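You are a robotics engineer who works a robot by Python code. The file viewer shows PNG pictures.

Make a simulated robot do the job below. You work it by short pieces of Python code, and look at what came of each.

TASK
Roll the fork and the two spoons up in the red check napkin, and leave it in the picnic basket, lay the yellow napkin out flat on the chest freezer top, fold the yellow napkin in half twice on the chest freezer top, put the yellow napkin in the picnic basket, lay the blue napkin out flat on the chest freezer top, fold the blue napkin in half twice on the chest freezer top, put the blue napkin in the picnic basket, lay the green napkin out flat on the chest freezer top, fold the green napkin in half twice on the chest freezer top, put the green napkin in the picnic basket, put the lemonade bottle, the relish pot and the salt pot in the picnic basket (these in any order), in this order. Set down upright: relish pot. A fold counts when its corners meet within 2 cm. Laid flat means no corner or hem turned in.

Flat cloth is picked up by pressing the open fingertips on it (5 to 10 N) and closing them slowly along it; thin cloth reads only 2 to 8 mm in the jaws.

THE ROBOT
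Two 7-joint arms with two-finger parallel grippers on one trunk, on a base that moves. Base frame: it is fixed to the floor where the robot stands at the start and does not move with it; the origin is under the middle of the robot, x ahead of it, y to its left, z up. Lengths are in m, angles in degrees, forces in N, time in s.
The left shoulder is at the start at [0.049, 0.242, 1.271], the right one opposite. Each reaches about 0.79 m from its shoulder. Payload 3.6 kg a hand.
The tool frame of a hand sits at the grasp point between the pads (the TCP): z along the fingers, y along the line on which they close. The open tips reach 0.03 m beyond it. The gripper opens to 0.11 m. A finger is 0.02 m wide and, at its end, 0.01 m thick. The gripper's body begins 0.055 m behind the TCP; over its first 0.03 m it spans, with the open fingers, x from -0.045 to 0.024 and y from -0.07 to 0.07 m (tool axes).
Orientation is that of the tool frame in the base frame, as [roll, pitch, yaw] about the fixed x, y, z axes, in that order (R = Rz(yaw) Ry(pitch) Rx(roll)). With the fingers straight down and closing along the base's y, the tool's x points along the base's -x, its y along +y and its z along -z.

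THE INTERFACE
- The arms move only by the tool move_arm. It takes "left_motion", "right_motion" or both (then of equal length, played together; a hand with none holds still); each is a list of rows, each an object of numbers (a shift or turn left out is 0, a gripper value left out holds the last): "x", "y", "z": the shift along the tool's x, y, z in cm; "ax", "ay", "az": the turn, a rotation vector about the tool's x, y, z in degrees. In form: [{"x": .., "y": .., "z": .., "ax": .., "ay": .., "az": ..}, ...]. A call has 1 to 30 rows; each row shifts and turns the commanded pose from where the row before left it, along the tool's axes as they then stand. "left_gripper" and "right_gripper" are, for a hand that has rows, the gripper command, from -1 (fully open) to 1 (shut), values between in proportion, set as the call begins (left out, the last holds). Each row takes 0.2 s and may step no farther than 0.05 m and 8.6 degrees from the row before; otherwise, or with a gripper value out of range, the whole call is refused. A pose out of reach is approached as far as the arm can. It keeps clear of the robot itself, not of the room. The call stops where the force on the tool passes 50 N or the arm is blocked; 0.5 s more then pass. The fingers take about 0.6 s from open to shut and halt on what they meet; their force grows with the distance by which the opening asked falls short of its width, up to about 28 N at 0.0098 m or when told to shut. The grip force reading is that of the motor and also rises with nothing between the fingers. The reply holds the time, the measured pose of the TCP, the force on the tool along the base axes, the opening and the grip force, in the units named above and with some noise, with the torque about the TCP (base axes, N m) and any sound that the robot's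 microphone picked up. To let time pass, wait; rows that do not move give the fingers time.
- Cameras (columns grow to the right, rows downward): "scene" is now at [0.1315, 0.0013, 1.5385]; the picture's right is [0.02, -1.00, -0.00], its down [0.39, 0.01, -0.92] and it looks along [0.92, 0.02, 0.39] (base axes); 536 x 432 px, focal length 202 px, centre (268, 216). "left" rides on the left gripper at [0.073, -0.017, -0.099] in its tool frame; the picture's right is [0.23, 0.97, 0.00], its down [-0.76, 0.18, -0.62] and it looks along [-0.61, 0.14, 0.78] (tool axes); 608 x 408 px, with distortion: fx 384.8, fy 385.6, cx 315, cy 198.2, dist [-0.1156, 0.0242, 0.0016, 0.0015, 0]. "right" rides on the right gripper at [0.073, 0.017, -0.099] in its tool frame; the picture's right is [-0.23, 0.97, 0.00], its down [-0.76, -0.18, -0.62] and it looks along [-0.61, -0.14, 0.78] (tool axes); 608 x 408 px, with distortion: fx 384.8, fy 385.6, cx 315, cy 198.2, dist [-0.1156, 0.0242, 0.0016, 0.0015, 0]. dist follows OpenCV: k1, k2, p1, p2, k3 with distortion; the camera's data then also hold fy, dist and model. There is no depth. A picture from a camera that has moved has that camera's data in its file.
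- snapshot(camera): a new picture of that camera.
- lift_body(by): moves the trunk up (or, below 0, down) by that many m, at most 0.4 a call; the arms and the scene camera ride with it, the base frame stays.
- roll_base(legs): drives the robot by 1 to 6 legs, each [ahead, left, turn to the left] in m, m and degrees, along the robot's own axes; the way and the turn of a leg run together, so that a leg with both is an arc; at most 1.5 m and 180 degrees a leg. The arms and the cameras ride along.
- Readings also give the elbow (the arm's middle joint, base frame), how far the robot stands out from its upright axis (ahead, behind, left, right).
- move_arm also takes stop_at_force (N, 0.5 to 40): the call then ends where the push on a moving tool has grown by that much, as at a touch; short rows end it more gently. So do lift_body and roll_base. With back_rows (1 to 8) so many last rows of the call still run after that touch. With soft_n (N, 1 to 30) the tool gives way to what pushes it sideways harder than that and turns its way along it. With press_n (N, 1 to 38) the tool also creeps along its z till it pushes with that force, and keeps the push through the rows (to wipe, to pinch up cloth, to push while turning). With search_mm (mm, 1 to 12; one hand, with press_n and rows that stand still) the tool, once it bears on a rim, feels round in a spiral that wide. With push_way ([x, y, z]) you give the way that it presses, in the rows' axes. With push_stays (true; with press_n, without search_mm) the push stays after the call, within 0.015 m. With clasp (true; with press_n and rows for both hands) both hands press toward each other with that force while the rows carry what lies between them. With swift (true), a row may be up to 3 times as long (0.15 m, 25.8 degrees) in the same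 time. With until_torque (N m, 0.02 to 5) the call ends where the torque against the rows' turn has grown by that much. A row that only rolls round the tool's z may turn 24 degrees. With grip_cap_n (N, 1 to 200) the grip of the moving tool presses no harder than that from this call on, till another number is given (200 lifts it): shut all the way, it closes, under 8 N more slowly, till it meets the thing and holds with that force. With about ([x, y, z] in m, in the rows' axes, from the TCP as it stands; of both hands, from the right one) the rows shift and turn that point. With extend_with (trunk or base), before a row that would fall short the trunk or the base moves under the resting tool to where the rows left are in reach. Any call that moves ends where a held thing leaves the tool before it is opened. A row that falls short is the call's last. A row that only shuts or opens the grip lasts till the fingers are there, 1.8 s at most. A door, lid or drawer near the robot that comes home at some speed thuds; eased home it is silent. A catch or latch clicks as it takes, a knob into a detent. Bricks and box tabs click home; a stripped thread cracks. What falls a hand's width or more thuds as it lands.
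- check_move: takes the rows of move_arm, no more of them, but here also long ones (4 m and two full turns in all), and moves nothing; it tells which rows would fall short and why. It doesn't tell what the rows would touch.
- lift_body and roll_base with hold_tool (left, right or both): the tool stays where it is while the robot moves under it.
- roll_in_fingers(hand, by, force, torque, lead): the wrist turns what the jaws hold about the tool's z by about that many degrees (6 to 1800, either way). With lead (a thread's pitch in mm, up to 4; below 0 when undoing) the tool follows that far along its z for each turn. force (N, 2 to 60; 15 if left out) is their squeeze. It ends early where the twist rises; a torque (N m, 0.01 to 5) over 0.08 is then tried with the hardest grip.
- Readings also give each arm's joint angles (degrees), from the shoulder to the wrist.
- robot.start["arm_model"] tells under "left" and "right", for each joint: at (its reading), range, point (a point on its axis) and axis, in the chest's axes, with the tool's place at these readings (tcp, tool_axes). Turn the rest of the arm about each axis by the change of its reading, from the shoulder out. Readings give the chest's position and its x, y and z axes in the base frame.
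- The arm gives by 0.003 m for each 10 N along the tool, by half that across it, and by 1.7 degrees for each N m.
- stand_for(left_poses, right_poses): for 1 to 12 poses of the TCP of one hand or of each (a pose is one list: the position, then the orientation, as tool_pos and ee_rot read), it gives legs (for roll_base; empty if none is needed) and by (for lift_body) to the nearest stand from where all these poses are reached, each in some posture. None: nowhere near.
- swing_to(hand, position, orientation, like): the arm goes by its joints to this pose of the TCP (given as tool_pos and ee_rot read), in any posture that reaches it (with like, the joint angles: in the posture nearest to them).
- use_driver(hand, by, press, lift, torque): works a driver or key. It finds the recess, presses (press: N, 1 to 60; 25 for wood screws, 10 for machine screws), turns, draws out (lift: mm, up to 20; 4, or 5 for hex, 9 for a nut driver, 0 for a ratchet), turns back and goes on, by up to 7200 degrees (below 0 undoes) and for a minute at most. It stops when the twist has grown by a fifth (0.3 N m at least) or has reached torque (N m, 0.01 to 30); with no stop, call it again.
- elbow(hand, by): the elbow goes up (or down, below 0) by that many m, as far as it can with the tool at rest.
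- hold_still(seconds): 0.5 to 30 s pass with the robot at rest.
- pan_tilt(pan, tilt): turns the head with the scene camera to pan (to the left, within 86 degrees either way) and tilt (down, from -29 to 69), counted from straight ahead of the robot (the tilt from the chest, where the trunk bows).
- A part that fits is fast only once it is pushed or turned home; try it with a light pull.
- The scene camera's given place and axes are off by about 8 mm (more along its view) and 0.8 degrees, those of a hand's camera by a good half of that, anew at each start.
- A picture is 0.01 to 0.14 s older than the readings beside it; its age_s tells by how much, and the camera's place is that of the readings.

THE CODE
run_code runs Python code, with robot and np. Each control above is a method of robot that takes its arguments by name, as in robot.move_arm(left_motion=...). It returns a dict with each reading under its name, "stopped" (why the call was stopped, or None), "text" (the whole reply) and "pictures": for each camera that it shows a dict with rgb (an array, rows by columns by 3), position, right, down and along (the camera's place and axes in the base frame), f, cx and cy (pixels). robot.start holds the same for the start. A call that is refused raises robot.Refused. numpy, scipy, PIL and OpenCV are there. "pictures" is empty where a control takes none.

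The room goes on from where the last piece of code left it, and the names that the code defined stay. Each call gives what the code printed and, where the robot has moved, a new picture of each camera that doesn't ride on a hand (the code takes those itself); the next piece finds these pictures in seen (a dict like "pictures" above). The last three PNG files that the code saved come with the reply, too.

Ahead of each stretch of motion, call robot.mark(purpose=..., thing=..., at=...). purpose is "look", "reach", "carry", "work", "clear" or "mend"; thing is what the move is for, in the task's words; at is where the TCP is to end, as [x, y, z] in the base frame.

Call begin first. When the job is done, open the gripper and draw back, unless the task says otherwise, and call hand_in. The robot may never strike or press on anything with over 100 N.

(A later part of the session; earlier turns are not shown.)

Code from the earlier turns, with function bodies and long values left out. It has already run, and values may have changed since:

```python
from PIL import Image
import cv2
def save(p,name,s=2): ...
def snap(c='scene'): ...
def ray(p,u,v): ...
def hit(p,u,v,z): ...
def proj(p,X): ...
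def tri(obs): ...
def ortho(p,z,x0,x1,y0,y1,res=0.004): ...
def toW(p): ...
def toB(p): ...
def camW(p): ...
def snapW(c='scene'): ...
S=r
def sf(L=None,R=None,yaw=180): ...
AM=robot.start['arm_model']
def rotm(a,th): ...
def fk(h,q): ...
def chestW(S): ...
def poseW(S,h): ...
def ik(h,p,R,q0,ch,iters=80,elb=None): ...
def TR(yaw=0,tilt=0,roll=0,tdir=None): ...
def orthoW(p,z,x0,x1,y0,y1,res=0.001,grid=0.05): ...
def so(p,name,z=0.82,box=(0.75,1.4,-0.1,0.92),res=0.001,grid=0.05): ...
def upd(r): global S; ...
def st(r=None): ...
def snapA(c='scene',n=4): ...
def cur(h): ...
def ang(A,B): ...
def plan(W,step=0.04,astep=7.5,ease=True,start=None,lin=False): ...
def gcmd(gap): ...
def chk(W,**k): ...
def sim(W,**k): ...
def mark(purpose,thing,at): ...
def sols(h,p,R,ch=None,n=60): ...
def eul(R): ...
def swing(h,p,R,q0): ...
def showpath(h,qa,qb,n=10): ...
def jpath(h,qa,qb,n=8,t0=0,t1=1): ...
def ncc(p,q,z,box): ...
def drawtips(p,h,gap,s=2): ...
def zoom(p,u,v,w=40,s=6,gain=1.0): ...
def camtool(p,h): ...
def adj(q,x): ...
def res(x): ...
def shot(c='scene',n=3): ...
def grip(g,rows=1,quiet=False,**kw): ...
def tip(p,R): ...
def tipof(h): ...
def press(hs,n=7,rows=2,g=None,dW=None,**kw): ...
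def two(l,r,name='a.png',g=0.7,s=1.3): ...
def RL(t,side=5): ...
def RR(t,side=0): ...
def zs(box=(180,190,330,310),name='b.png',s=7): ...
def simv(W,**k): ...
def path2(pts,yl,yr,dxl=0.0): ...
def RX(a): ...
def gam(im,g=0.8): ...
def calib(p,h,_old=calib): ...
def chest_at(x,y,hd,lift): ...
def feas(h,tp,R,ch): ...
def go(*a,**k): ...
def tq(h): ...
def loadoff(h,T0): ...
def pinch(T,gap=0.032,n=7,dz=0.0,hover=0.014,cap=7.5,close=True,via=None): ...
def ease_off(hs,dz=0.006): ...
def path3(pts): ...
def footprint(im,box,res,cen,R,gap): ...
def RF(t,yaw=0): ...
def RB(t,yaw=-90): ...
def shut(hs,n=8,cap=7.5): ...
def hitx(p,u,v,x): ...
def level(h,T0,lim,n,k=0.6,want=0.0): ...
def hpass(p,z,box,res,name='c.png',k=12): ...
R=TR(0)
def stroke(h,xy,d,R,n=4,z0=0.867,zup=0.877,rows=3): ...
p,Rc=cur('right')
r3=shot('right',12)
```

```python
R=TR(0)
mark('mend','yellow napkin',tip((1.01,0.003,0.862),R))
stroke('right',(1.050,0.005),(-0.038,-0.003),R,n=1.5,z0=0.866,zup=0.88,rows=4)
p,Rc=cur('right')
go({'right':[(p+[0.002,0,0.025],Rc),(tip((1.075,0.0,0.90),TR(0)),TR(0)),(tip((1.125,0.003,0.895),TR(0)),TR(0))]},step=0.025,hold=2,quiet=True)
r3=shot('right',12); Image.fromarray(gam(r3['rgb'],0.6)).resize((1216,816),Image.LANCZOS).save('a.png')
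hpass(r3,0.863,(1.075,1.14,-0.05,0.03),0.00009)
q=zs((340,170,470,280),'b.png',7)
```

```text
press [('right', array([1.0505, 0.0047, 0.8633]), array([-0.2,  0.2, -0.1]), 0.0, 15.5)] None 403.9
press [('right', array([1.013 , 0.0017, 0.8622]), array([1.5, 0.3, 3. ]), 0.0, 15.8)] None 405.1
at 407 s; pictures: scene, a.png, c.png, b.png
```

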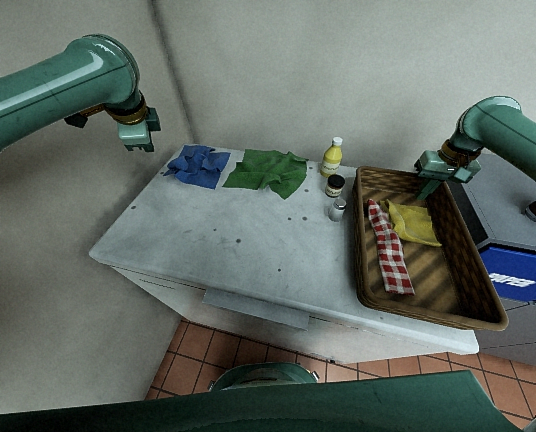

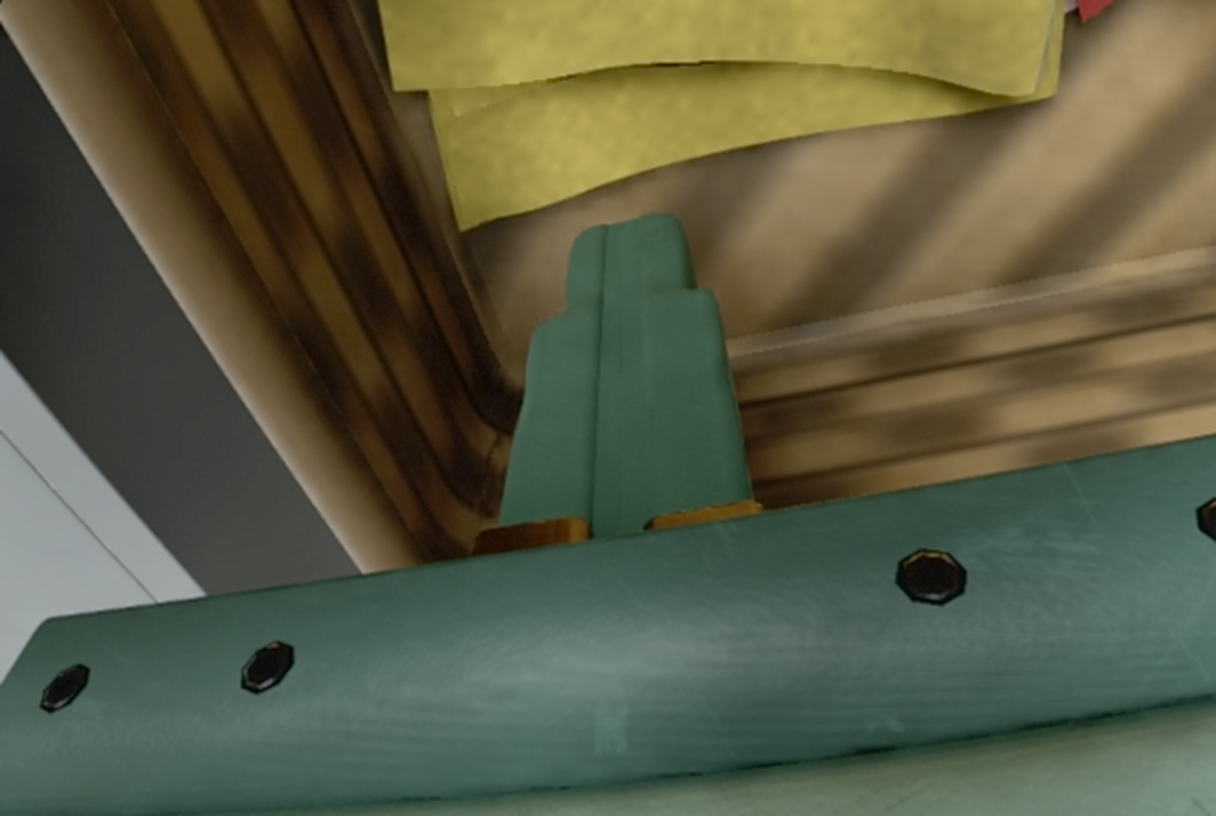

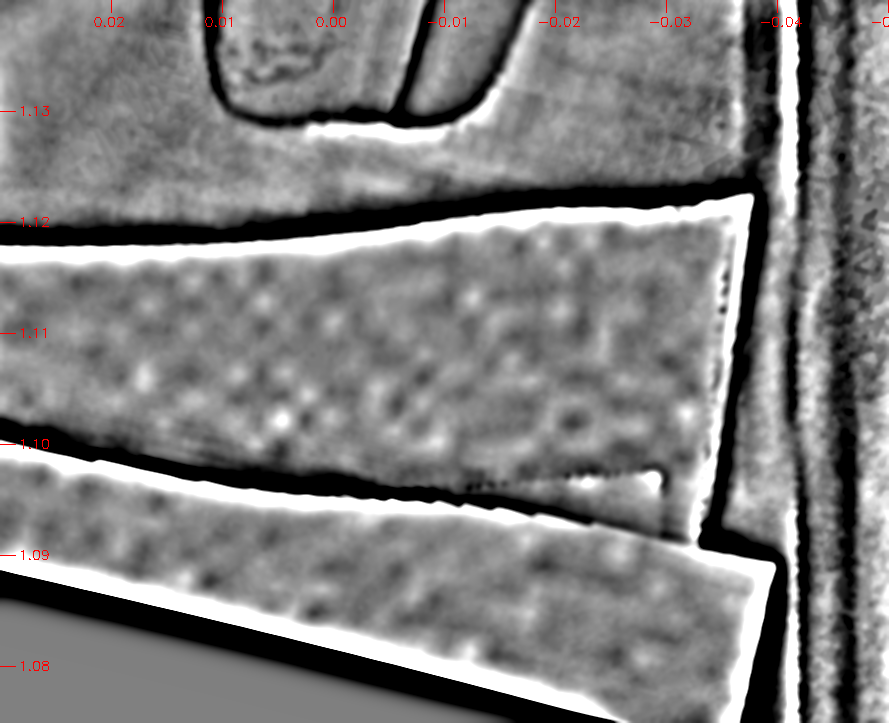

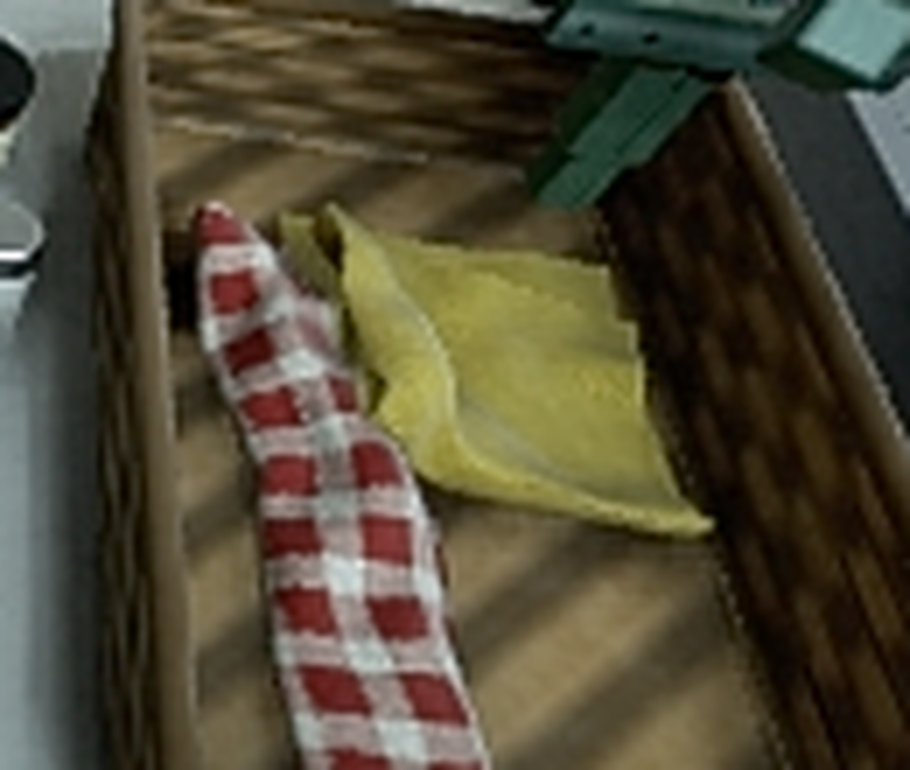

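```python
R=TR(0,11,tdir=180)
mark('mend','yellow napkin',tip((1.111,-0.0255,0.864),R))
go({'right':[(tip((1.086,-0.0245,0.88),R),R),(tip((1.086,-0.0255,0.868),R),R)]},step=0.02,hold=1,quiet=True)
press(['right'],5,rows=4,push_way=list(map(float,R.T@np.array([0,0,-1.]))))
r3=shot('right',5); Image.fromarray(gam(r3['rgb'],0.6)).resize((1216,816),Image.LANCZOS).save('b.png')
press(['right'],5,rows=5,dW=[0.025,0,0],push_way=list(map(float,R.T@np.array([0,0,-1.]))))
r3=shot('right',5); Image.fromarray(gam(r3['rgb'],0.6)).resize((1216,816),Image.LANCZOS).save('a.png')
q=zs((340,170,470,280),'c.png',7)
```

```text
press [('right', array([ 1.0866, -0.0254,  0.8631]), array([-0.5, -0.3,  5.9]), 0.0, 15.9)] None 409.4
press [('right', array([ 1.1104, -0.0251,  0.8628]), array([-2.6,  0. ,  4.2]), 0.0, 16.1)] None 410.8
at 411 s; pictures: scene, b.png, a.png, c.png
```

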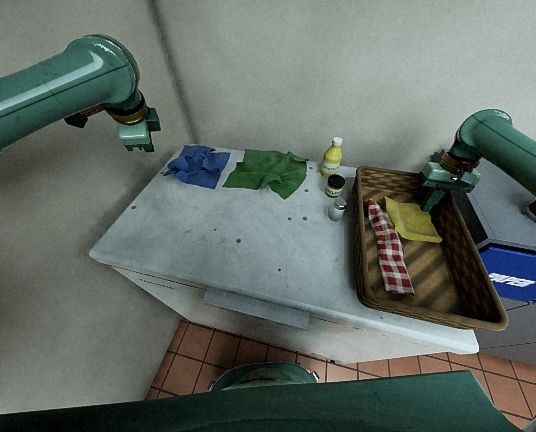

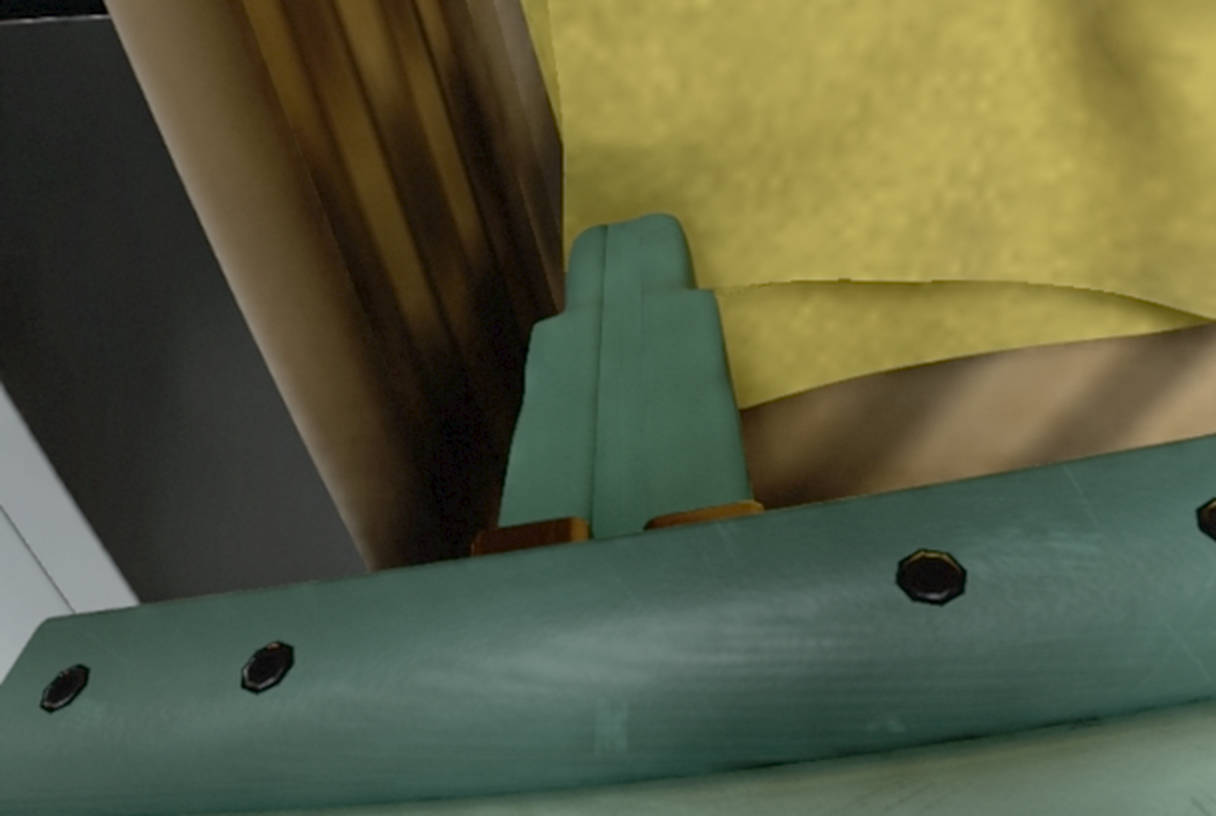

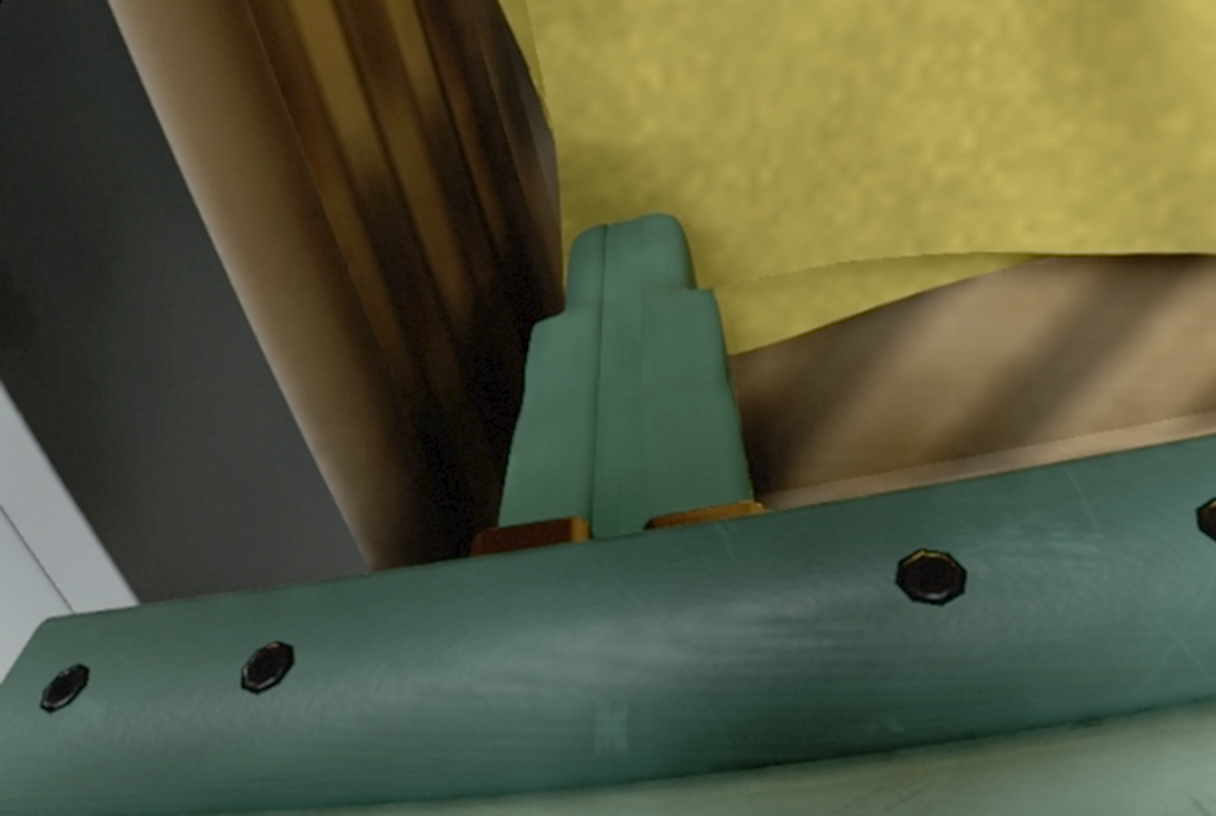

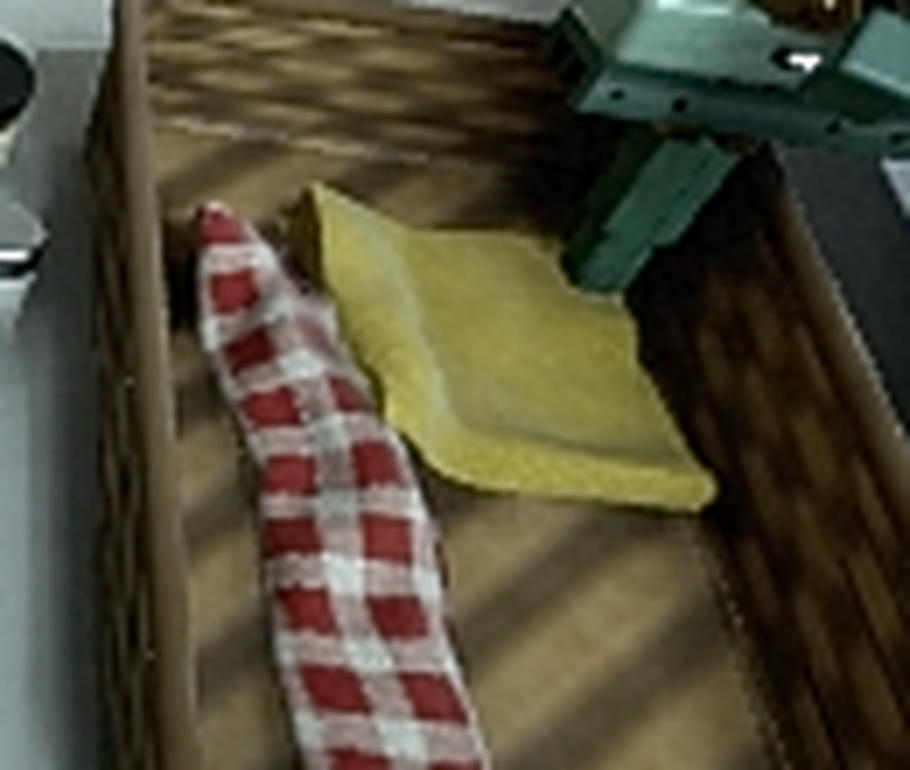

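```python
p,Rc=cur('right')
go({'right':[(p+[0,0.001,0.015],Rc),(tip((1.135,0.003,0.90),TR(0)),TR(0))]},step=0.02,hold=2,quiet=True)
r3=shot('right',12); Image.fromarray(gam(r3['rgb'],0.6)).resize((1216,816),Image.LANCZOS).save('a.png')
hpass(r3,0.863,(1.09,1.155,-0.05,0.03),0.00009)
```

```text
at 412 s; pictures: scene, a.png, c.png
```

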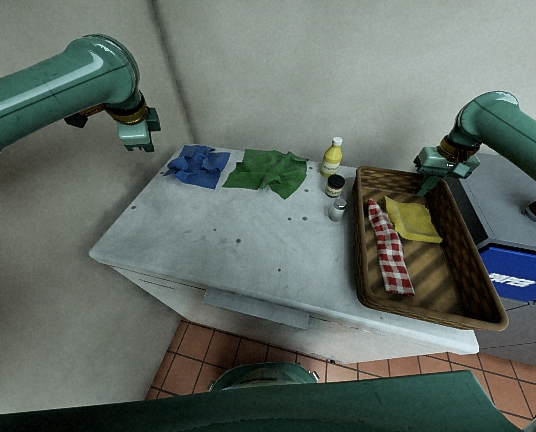

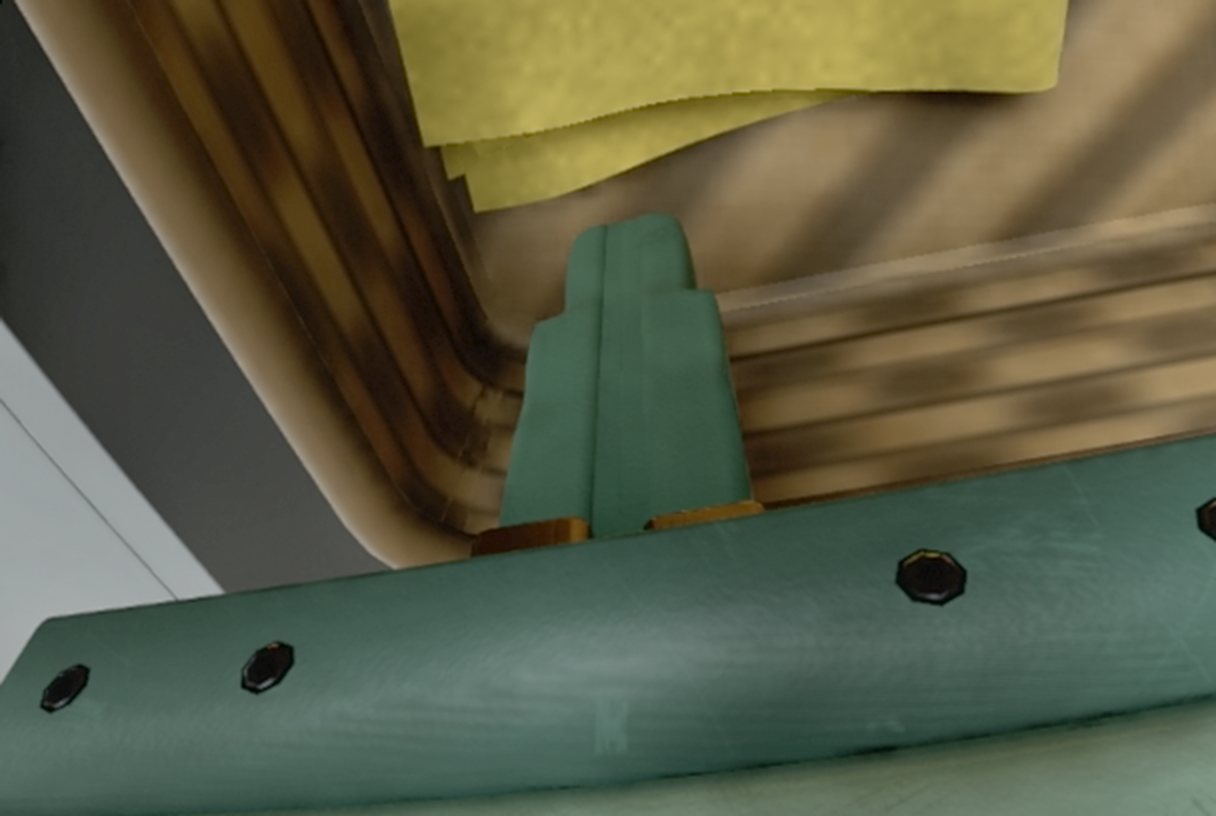

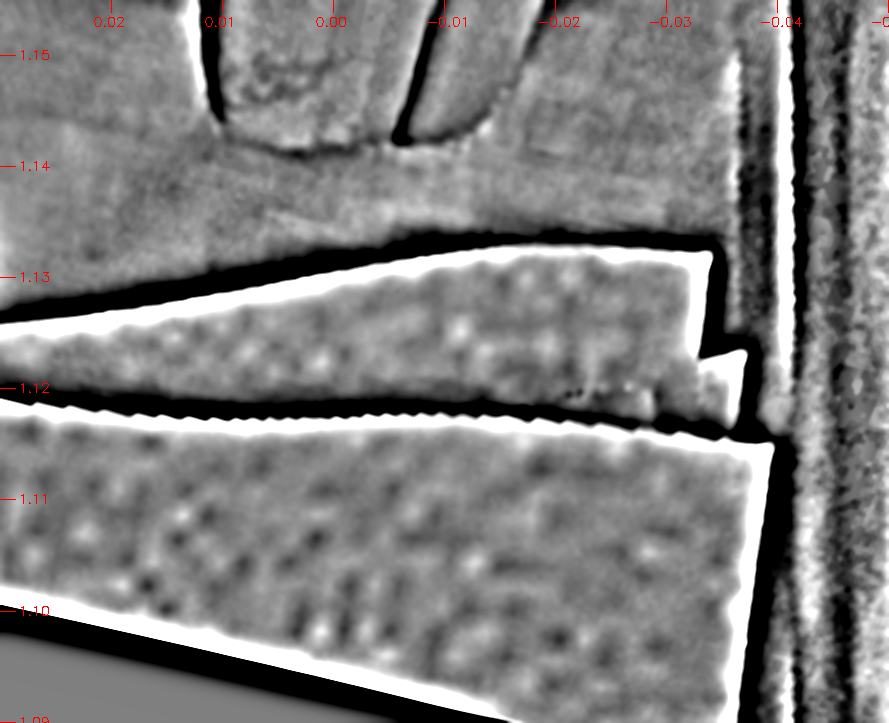

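```python
R=TR(0)
stroke('right',(1.098,-0.014),(0.010,0.002),R,n=2,z0=0.866,zup=0.878,rows=2)
p,Rc=cur('right')
mark('clear','yellow napkin',tip((1.135,0.003,0.90),R))
go({'right':[(p+[0,0.001,0.015],Rc),(tip((1.135,0.003,0.90),TR(0)),TR(0))]},step=0.02,hold=2,quiet=True)
r3=shot('right',12); Image.fromarray(gam(r3['rgb'],0.6)).resize((1216,816),Image.LANCZOS).save('a.png')
hpass(r3,0.863,(1.09,1.155,-0.05,0.03),0.00009)
q=zs((340,170,470,310),'b.png',6)
```

```text
press [('right', array([ 1.098 , -0.0138,  0.8629]), array([0.2, 0.5, 1.3]), 0.0, 15.8)] None 414.8
press [('right', array([ 1.1074, -0.0119,  0.8627]), array([-1.1, -0.2,  1.2]), 0.0, 15.8)] None 415.7
at 417 s; pictures: scene, a.png, c.png, b.png
```

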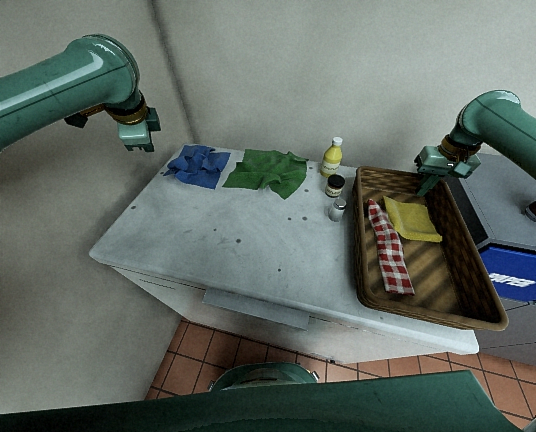

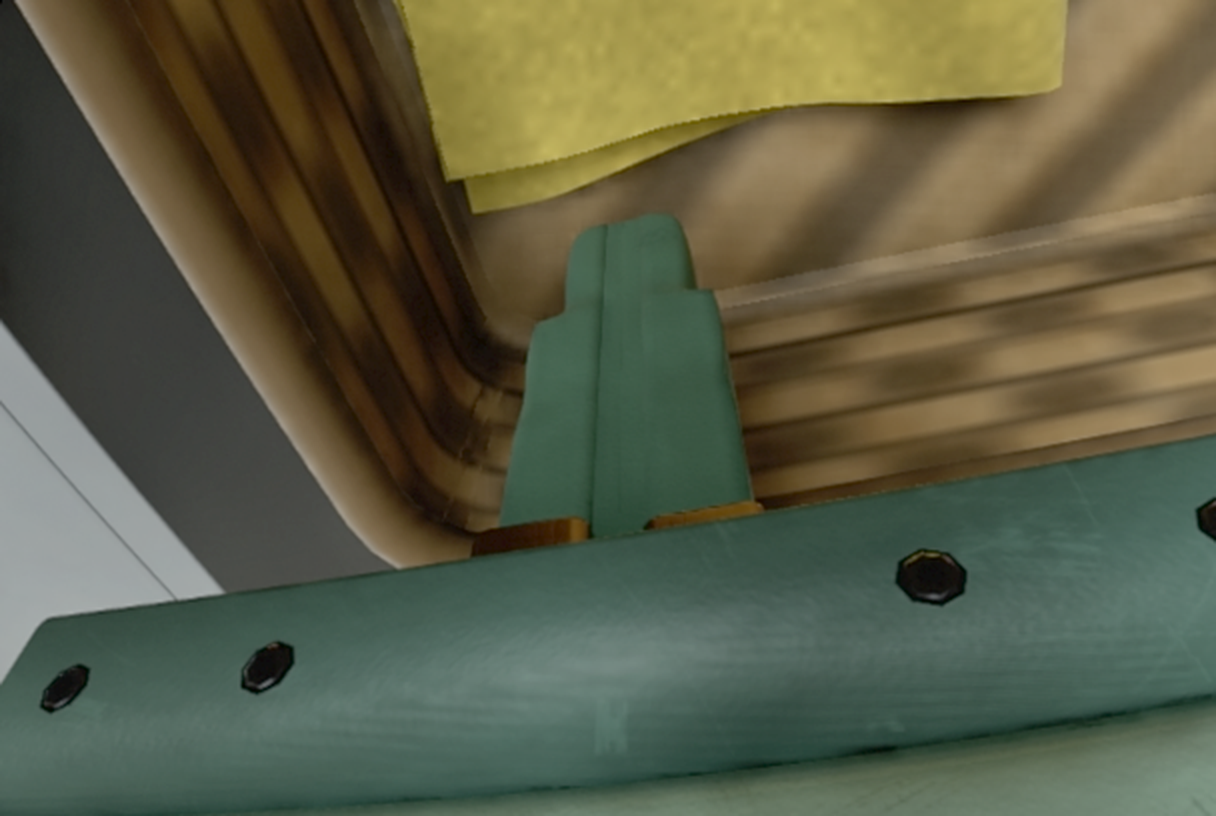

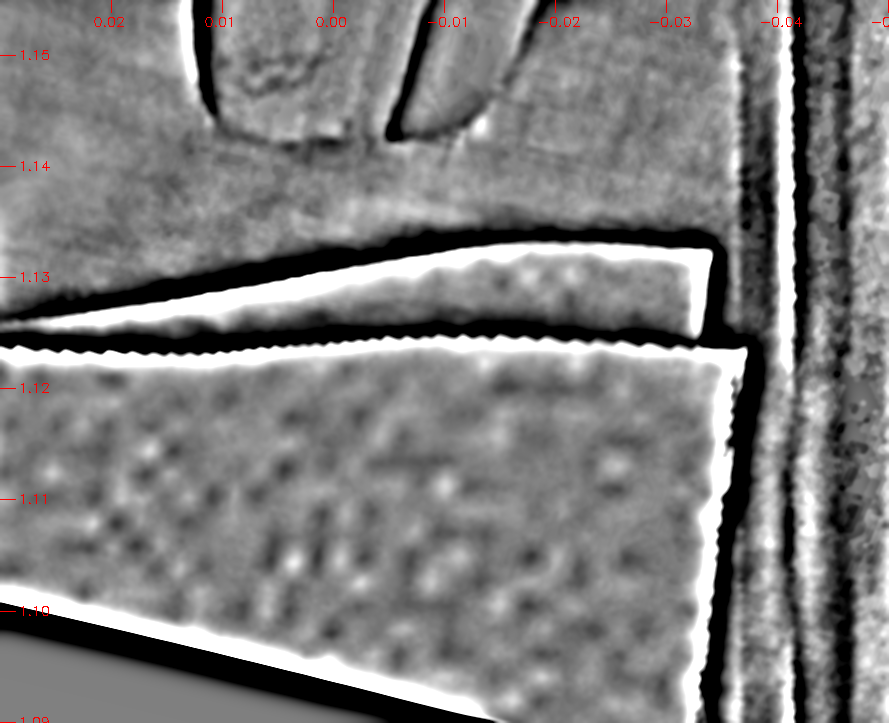

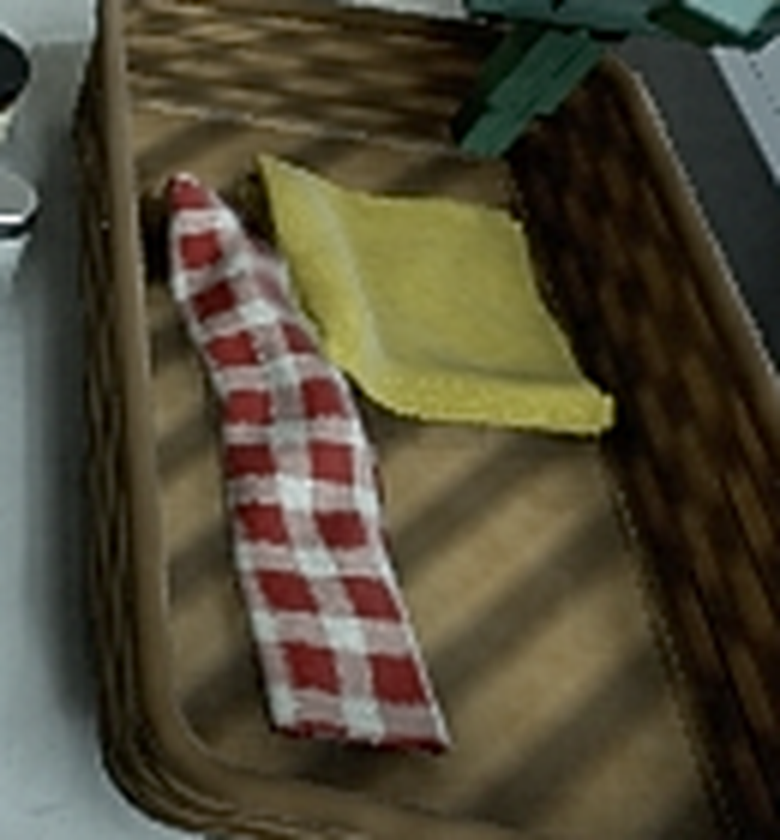

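```python
q=shot('scene',8); Image.fromarray(gam(orthoW(q,0.853,0.75,1.32,0.15,0.90,0.0006,0.05),0.75)).save('b.png')
l=shot('left',6); Image.fromarray(gam(l['rgb'],0.65)).resize((1216,816),Image.LANCZOS).save('a.png')
Image.fromarray(gam(orthoW(l,0.853,1.0,1.3,0.54,0.88,0.00035,0.02),0.65)).save('c.png')
```

```text
at 417 s; pictures: b.png, a.png, c.png
```

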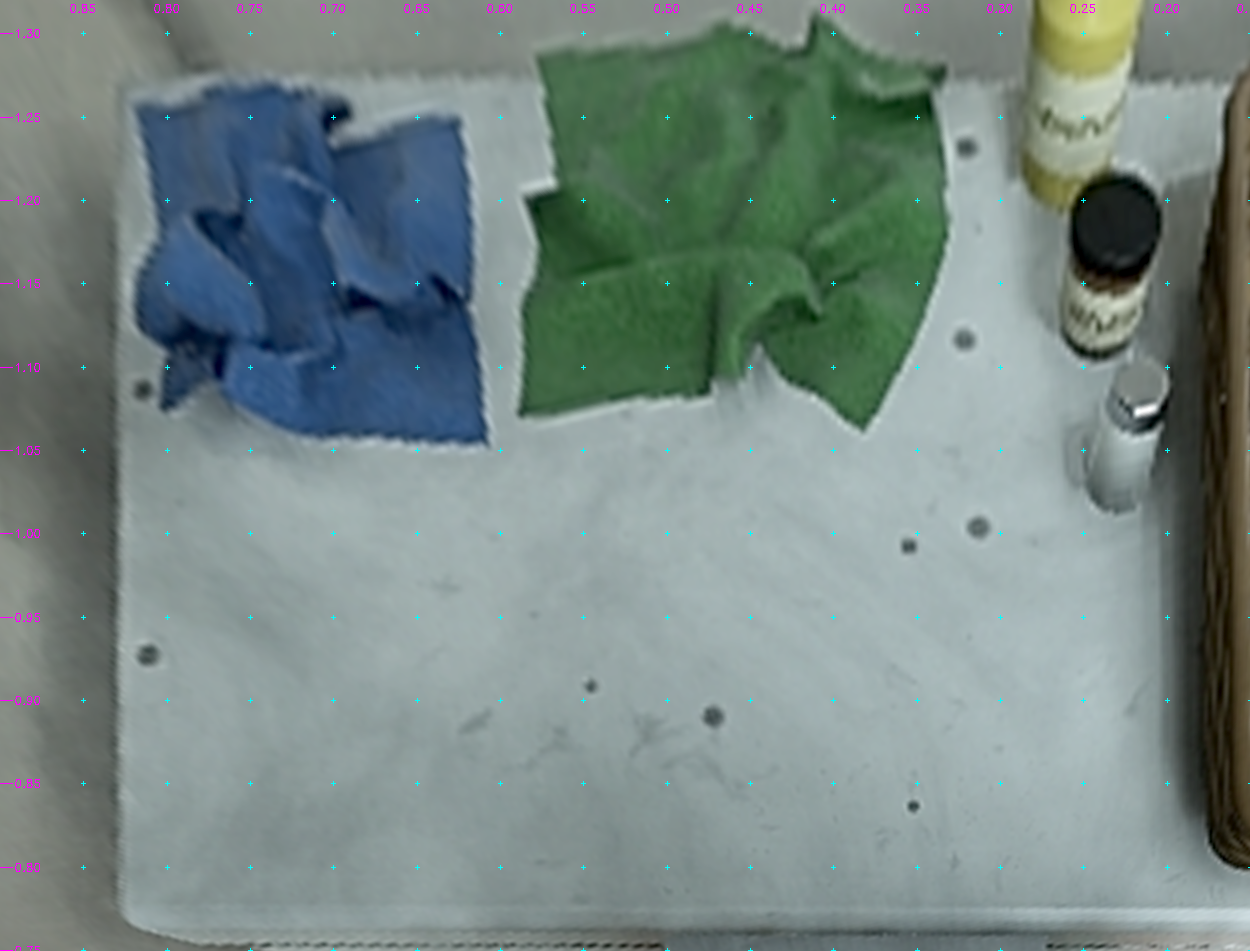

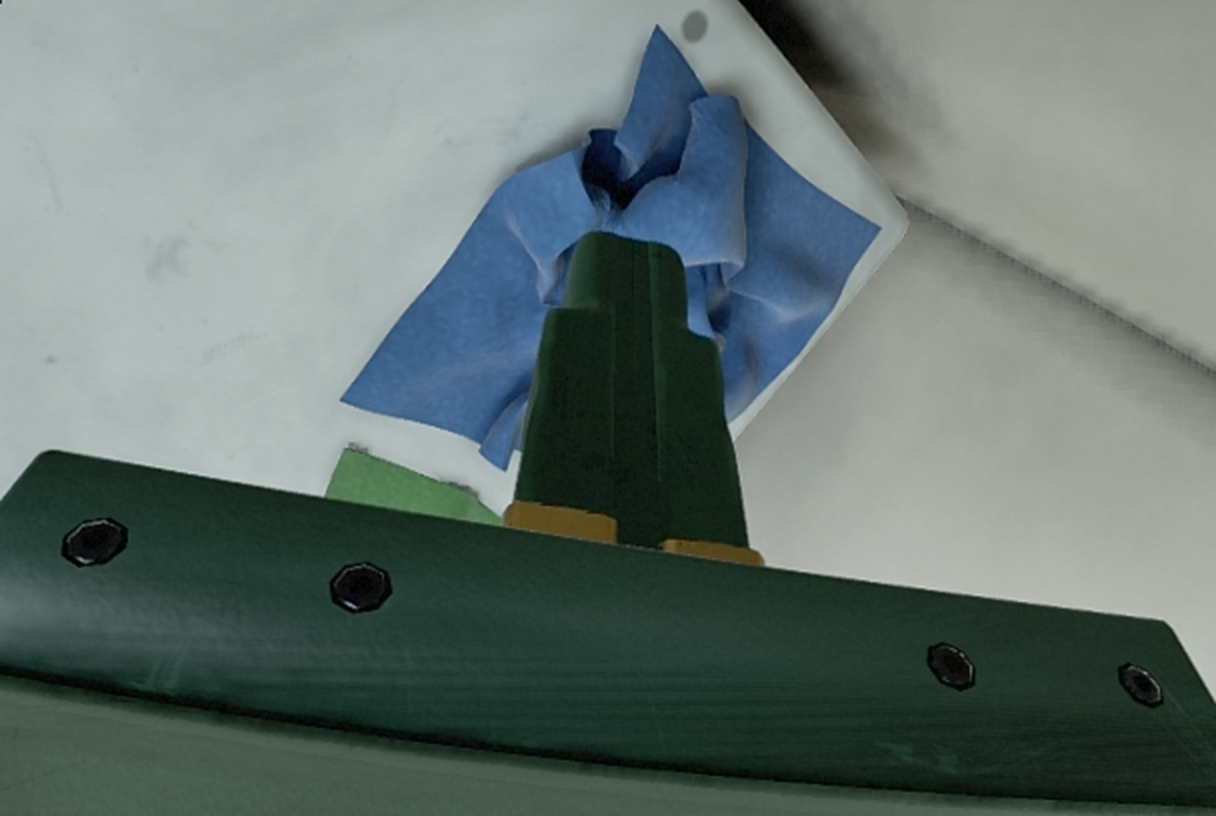

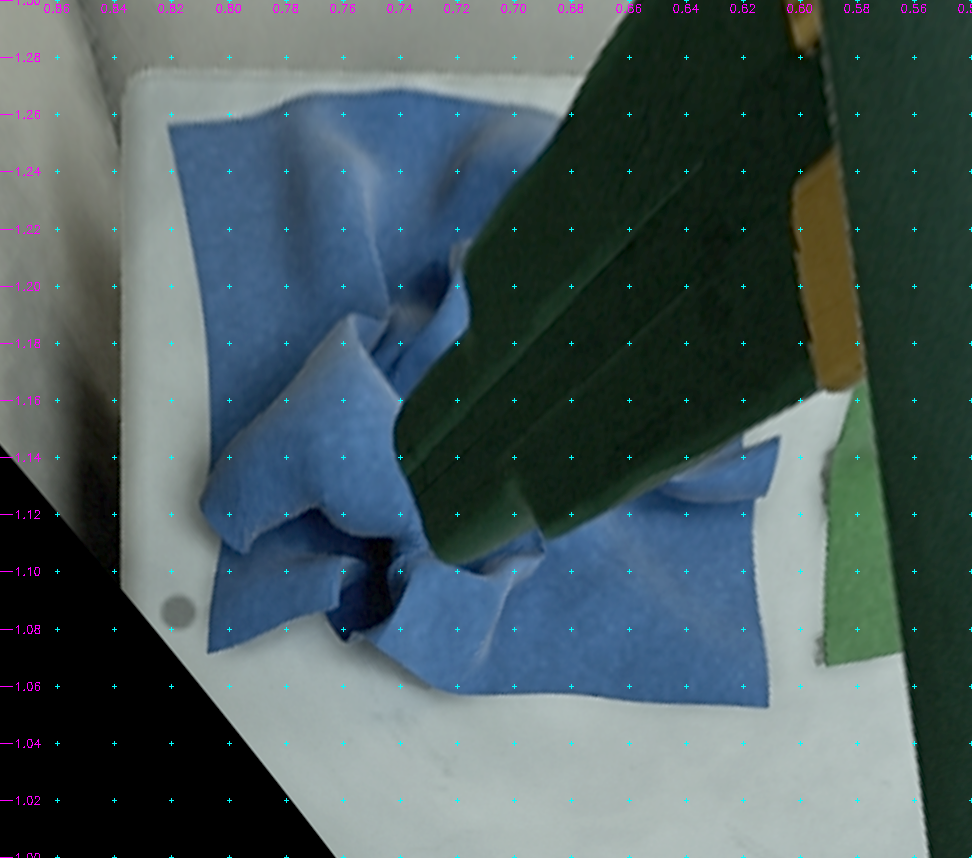

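```python
def dragsim(c,th,hl,path,a0=0.2,a1=0.262,grow=0.15,ds=0.002):
    # c centre, th angle, hl handle in unit square coords (-.5...5), path list of handle points
    c=np.array(c,float); s=0; out=[]
    def Rm(t): return np.array([[np.cos(t),-np.sin(t)],[np.sin(t),np.cos(t)]])
    h=np.array(path[0],float)
    for P in path[1:]:
        P=np.array(P,float); n=max(1,int(np.linalg.norm(P-h)/ds)); d=(P-h)/n
        for i in range(n):
            a=a0+(a1-a0)*min(1,s/grow); r=Rm(th)@np.array(hl)*a; cc=0.383*a
            th+=(r[0]*d[1]-r[1]*d[0])/(cc*cc+r@r); h=h+d; s+=np.linalg.norm(d)
            c=h-Rm(th)@np.array(hl)*a
            out.append((h.copy(),th,np.array([c+Rm(th)@np.array(k)*a for k in [(-.5,-.5),(-.5,.5),(.5,.5),(.5,-.5)]])))
    return out
def drawsim(outs,name='b.png',bg=None,box=(0.70,1.32,0.15,0.92),res=0.0012):
    ims=[]
    for out in outs:
        im=gam(orthoW(q,0.853,*box,res,0.1),0.75).copy()
        for i in list(range(0,len(out),25))+[len(out)-1]:
            pts=np.array([[(box[3]-p[1])/res,(box[1]-p[0])/res] for p in out[i][2]]).astype(np.int32)
            cv2.polylines(im,[pts],True,(255,0,0) if i==len(out)-1 else (255,255,0),1)
            cv2.circle(im,(int((box[3]-out[i][0][1])/res),int((box[1]-out[i][0][0])/res)),3,(255,0,0),-1)
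        ims.append(im); print(np.degrees(out[-1][1]).round(1),out[-1][2].round(3).tolist())
    Image.fromarray(np.concatenate(ims,1)).save(name)
o1=dragsim(None,0,(-0.44,-0.15),[(1.072,0.69),(0.93,0.73),(0.81,0.70)])
o2=dragsim(None,0,(-0.44,0.42),[(1.085,0.79),(0.85,0.70),(0.80,0.6)])
drawsim([o1,o2])
for hd,(x,y) in [(17.6,(0.486,0.299)),(5,(0.486,0.299)),(-5,(0.486,0.299))]:
    ch=chest_at(x,y,hd,-0.1)
    print(hd,[feas('left',(*p,0.853),TR(yw),ch) for p,yw in [((1.072,0.69),0),((1.072,0.69),-90),((1.085,0.79),-90),((0.93,0.73),-90),((0.81,0.70),-90),((0.81,0.6),-90)]])
```

```text
-12.6 [[0.775, 0.614], [0.832, 0.87], [1.088, 0.812], [1.03, 0.557]]
66.2 [[1.014, 0.488], [0.774, 0.594], [0.88, 0.834], [1.12, 0.728]]
17.6 ['NO j4:12 E0.79,0.61', 'NO j4:13 E0.79,0.61', 'NO j4:14 E0.78,0.65', 'ok j5:50 E0.66,0.81', 'ok j4:27 E0.58,0.85', 'ok j4:21 E0.64,0.83']
5 ['ok j5:46 E0.79,0.73', 'ok j5:46 E0.79,0.73', 'ok j4:18 E0.82,0.70', 'ok j4:45 E0.67,0.83', 'ok j4:17 E0.58,0.86', 'ok j4: 9 E0.66,0.84']
-5 ['ok j5:46 E0.80,0.76', 'ok j5:46 E0.80,0.76', 'ok j5:42 E0.80,0.76', 'ok j4:37 E0.67,0.83', 'ok j4:11 E0.58,0.85', 'ok j4: 2 E0.66,0.84']
at 417 s; pictures: b.png
```

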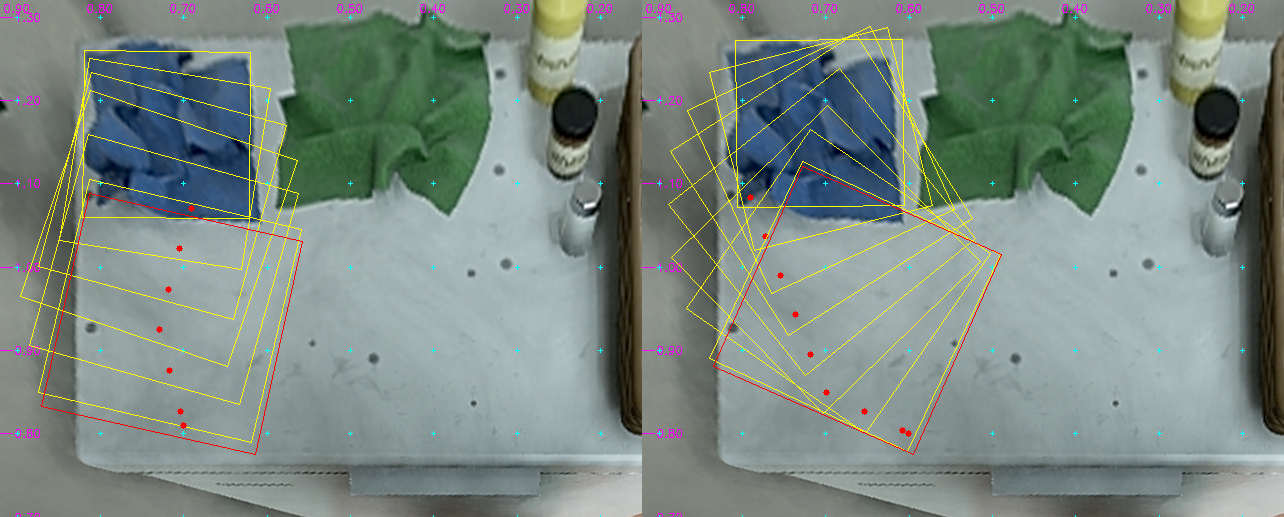

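```python
ch=chestW(S)
def swivels(h,p,R,ch,n=60):
    rg=np.array(AM[h]['range']); res=[]
    rng=np.random.default_rng(0)
    for i in range(n):
        q0=np.array([rng.uniform(40,165),rng.uniform(-15,110),rng.uniform(-145,-30),rng.uniform(60,135),rng.uniform(30,160),rng.uniform(-140,-30),rng.uniform(-60,100)])
        qq,e,pts=ik(h,p,R,q0,ch,iters=80)
        mg=np.minimum(qq-rg[:,0],rg[:,1]-qq).min()
        if e<1e-3 and mg>4 and qq[5]<0: res.append((pts[3][2],pts[3].round(2),qq.round(),round(mg)))
    res.sort(key=lambda t:t[0]); return res
for tp,R in [((0.81,0.70,0.853),TR(0)),((0.81,0.70,0.853),TR(0,25,tdir=160)),((0.93,0.72,0.853),TR(0))]:
    print(tp)
    rs=swivels('left',tip(tp,R),R,ch)
    for t in rs[::max(1,len(rs)//8)]+rs[-1:]: print('  ',t[1],t[2],t[3])
```

```text
(0.81, 0.7, 0.853)
   [0.55 0.81 1.  ] [  44.   50.  -38.  115.  113. -136.   79.] 28
   [0.56 0.84 1.08] [  68.   60.  -69.  115.  108. -110.   70.] 29
   [0.56 0.85 1.1 ] [  73.   61.  -76.  115.  108. -105.   69.] 29
   [0.56 0.85 1.11] [  81.   61.  -85.  115.  108. -100.   68.] 29
   [0.57 0.85 1.13] [ 89.  61. -95. 115. 108. -95.  66.] 29
   [0.57 0.85 1.15] [  96.   61. -104.  115.  108.  -90.   65.] 29
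   [0.58 0.85 1.17] [ 102.   60. -112.  115.  108.  -85.   64.] 29
   [0.58 0.85 1.18] [ 107.   59. -117.  115.  108.  -82.   63.] 29
   [0.6  0.84 1.21] [ 116.   55. -130.  115.  108.  -74.   60.] 17
   [0.6  0.84 1.22] [ 119.   54. -134.  115.  109.  -71.   59.] 13
(0.81, 0.7, 0.853)
   [0.64 0.8  1.06] [  70.   42.  -70.   96.  142. -157.  101.] 7
   [0.65 0.81 1.1 ] [  83.   44.  -88.   96.  134. -134.   85.] 30
   [0.65 0.81 1.11] [  86.   44.  -92.   96.  133. -131.   83.] 31
   [0.65 0.81 1.12] [  89.   44.  -96.   96.  133. -127.   81.] 31
   [0.66 0.81 1.14] [  94.   43. -103.   96.  132. -121.   77.] 32
   [0.66 0.81 1.15] [  98.   43. -109.   96.  132. -116.   74.] 32
   [0.67 0.8  1.17] [ 104.   40. -118.   96.  133. -108.   70.] 29
   [0.68 0.8  1.19] [ 107.   39. -122.   96.  133. -104.   67.] 25
   [0.68 0.79 1.2 ] [ 111.   37. -129.   96.  134.  -98.   64.] 18
   [0.7  0.77 1.24] [ 119.   30. -143.   96.  139.  -86.   55.] 4
(0.93, 0.72, 0.853)
   [0.66 0.73 0.98] [  53.   25.  -27.   83.  102. -151.   68.] 13
   [0.65 0.8  1.07] [  73.   41.  -66.   83.  108. -115.   58.] 49
   [0.65 0.8  1.09] [  80.   42.  -77.   83.  110. -106.   56.] 54
   [0.66 0.81 1.11] [  84.   43.  -84.   83.  111. -102.   55.] 53
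   [0.66 0.81 1.13] [ 91.  43. -94.  83. 114. -95.  52.] 50
   [0.66 0.81 1.15] [  97.   42. -103.   83.  116.  -89.   50.] 44
   [0.67 0.8  1.17] [ 101.   41. -111.   83.  118.  -84.   48.] 36
   [0.68 0.8  1.19] [ 107.   39. -121.   83.  122.  -77.   45.] 26
   [0.69 0.78 1.23] [ 116.   33. -137.   83.  130.  -65.   38.] 10
   [0.69 0.78 1.23] [ 116.   33. -137.   83.  130.  -65.   38.] 10
at 417 s; pictures: none, as the robot has not moved
```

```python
def ev(h,tp,R,ch,q0=None):
    q0=np.array(S[h+'_joint angles'],float) if q0 is None else q0
    qq,e,pts=ik(h,tip(tp,R),R,q0,ch,iters=150); rg=np.array(AM[h]['range']); mg=np.minimum(qq-rg[:,0],rg[:,1]-qq)
    return ('ok' if e<1e-3 else 'NO'),pts[3].round(3),qq.round(),'j%d %d'%(mg.argmin()+1,mg.min())
for tp in [(1.072,0.69),(1.0,0.71),(0.93,0.72),(0.87,0.71),(0.81,0.69)]:
    for t,d in [(30,60),(35,90),(40,110)]:
        print(tp,t,d,*ev('left',(*tp,0.853),TR(d,t,tdir=d) if False else TR(-60,t,tdir=d),ch))
print()
for tp in [(1.072,0.69),(1.0,0.70),(0.93,0.71),(0.87,0.70),(0.81,0.69),(0.81,0.60)]:
    for t,d in [(30,60),(45,60)]:
        print('R',tp,t,d,*ev('right',(*tp,0.853),TR(60,t,tdir=d),ch,np.array([100,7,-99,91,120,-98,80.])))
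```

```text
(1.072, 0.69) 30 60 ok [0.75  0.696 1.089] [ 84.  16. -86.  60.  77. -98.   1.] j2 39
(1.072, 0.69) 35 90 ok [0.789 0.557 1.098] [ 86. -10. -92.  11.  82. -99. -19.] j4 9
(1.072, 0.69) 40 110 NO [0.791 0.542 1.108] [  85.   -8.  -73.   18.   68. -118.  -13.] j2 14
(1.0, 0.71) 30 60 ok [0.701 0.763 1.09 ] [  83.   31.  -88.   85.   80. -105.   13.] j2 54
(1.0, 0.71) 35 90 ok [0.746 0.707 1.099] [  87.   18.  -94.   66.   94. -119.   14.] j2 41
(1.0, 0.71) 40 110 ok [0.775 0.639 1.095] [  87.    5.  -96.   40.  102. -127.    4.] j2 27
(0.93, 0.72) 30 60 ok [0.653 0.804 1.095] [  82.   43.  -91.  104.   81. -109.   22.] j4 40
(0.93, 0.72) 35 90 ok [0.707 0.762 1.107] [  88.   31.  -98.   89.   99. -125.   28.] j6 38
(0.93, 0.72) 40 110 ok [0.739 0.723 1.11 ] [  90.   22. -102.   73.  113. -134.   26.] j6 29
(0.87, 0.71) 30 60 ok [0.622 0.823 1.099] [  82.   50.  -94.  118.   82. -114.   32.] j4 25
(0.87, 0.71) 35 90 ok [0.682 0.788 1.116] [  90.   37. -102.  105.  103. -129.   40.] j6 34
(0.87, 0.71) 40 110 ok [0.716 0.756 1.125] [  93.   29. -107.   92.  119. -136.   39.] j6 27
(0.81, 0.69) 30 60 ok [0.602 0.833 1.102] [  82.   54.  -98.  131.   83. -120.   44.] j4 12
(0.81, 0.69) 35 90 ok [0.669 0.799 1.125] [  92.   41. -108.  120.  107. -133.   54.] j4 24
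(0.81, 0.69) 40 110 ok [0.703 0.772 1.137] [  95.   33. -113.  108.  123. -136.   52.] j6 27

R (1.072, 0.69) 30 60 NO [0.846 0.303 1.095] [ 83. -17. -86.  19.  88. -58.  20.] j2 5
R (1.072, 0.69) 45 60 NO [0.841 0.302 1.08 ] [ 81. -21. -87.  11.  88. -36.   5.] j2 2
R (1.0, 0.7) 30 60 NO [0.845 0.303 1.093] [ 84. -21. -88.  11.  89. -58.  22.] j2 2
R (1.0, 0.7) 45 60 ok [0.847 0.293 1.07 ] [ 80. -19. -92.  42.  63. -45.  45.] j2 4
R (0.93, 0.71) 30 60 NO [0.842 0.302 1.083] [ 82. -21. -90.  37.  78. -65.  47.] j2 2
R (0.93, 0.71) 45 60 ok [0.847 0.292 1.07 ] [ 80. -19. -97.  56.  55. -53.  66.] j2 4
R (0.87, 0.7) 30 60 NO [0.839 0.301 1.071] [ 79. -21. -91.  54.  71. -74.  64.] j2 2
R (0.87, 0.7) 45 60 ok [0.85  0.288 1.07 ] [  81.  -18. -101.   69.   51.  -62.   82.] j2 5
R (0.81, 0.69) 30 60 NO [0.833 0.299 1.056] [ 76. -21. -91.  66.  67. -83.  77.] j2 2
R (0.81, 0.69) 45 60 ok [0.844 0.296 1.074] [  82.  -20. -105.   78.   50.  -71.   95.] j2 3
R (0.81, 0.6) 30 60 ok [0.887 0.253 1.1  ] [  88.   -9. -103.   94.   72.  -81.   95.] j2 13
R (0.81, 0.6) 45 60 ok [0.89  0.23  1.067] [  82.   -5. -106.  103.   47.  -81.  105.] j2 17
at 417 s; pictures: none, as the robot has not moved
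```

```python
R=TR(-90,32,tdir=75)
mark('reach','blue napkin',tip((1.069,0.703,0.859),R))
W={'left':[(tip((1.04,0.71,0.95),TR(-75,30,tdir=60)),TR(-75,30,tdir=60)),(tip((1.069,0.703,0.885),R),R)],
   'right':[(tip((1.10,0.05,0.99),TR(20)),TR(20)),(tip((1.0,0.17,1.0),RR(5)),RR(5))]}
simv(W); print(chk(W))
go(W,step=0.025,hold=2)
l=shot('left',6); Image.fromarray(gam(l['rgb'],0.65)).resize((1216,816),Image.LANCZOS).save('a.png')
Image.fromarray(gam(orthoW(l,0.854,1.0,1.16,0.62,0.80,0.0002,0.01),0.65)).save('c.png')
```

```text
left err 0.0002 q [  88.   12.  -88.   52.   84. -107.  -30.] elb [0.76 0.68 1.11] maxY 0.784 minZ 1.110 margin j2 35
right err 0.0001 q [  81.   55.  -57.  117.  137. -140.   38.] elb [ 0.88 -0.08  1.12] maxY -0.085 minZ 1.112 margin j6 24
rows 14 | every row is in reach
every row is in reach
t 420.5 stopped None | base [0.4864 0.2987] 17.6 chest [0.538  0.3141 1.1702] pitch 9.4 out [0.71, 0.32, 0.35, 0.56]
  left [1.0641 0.6863 0.9105] z [ 0.14  0.51 -0.85] y [ 0.99 -0.04  0.14] F [ 0.4  0.2 -0.3] gap 0.0 g 8.5 elb [0.76 0.68 1.11] q [  88   12  -88   53   84 -108  -30]
  right [0.9967 0.1692 1.0291] z [ 0.09  0.   -1.  ] y [-1.   -0.01 -0.09] F [ 0.2 -0.1 -0.5] gap 0.0 g 15.9 elb [ 0.88 -0.09  1.12] q [  82   56  -58  117  137 -139   37]
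at 421 s; pictures: scene, a.png, c.png
```

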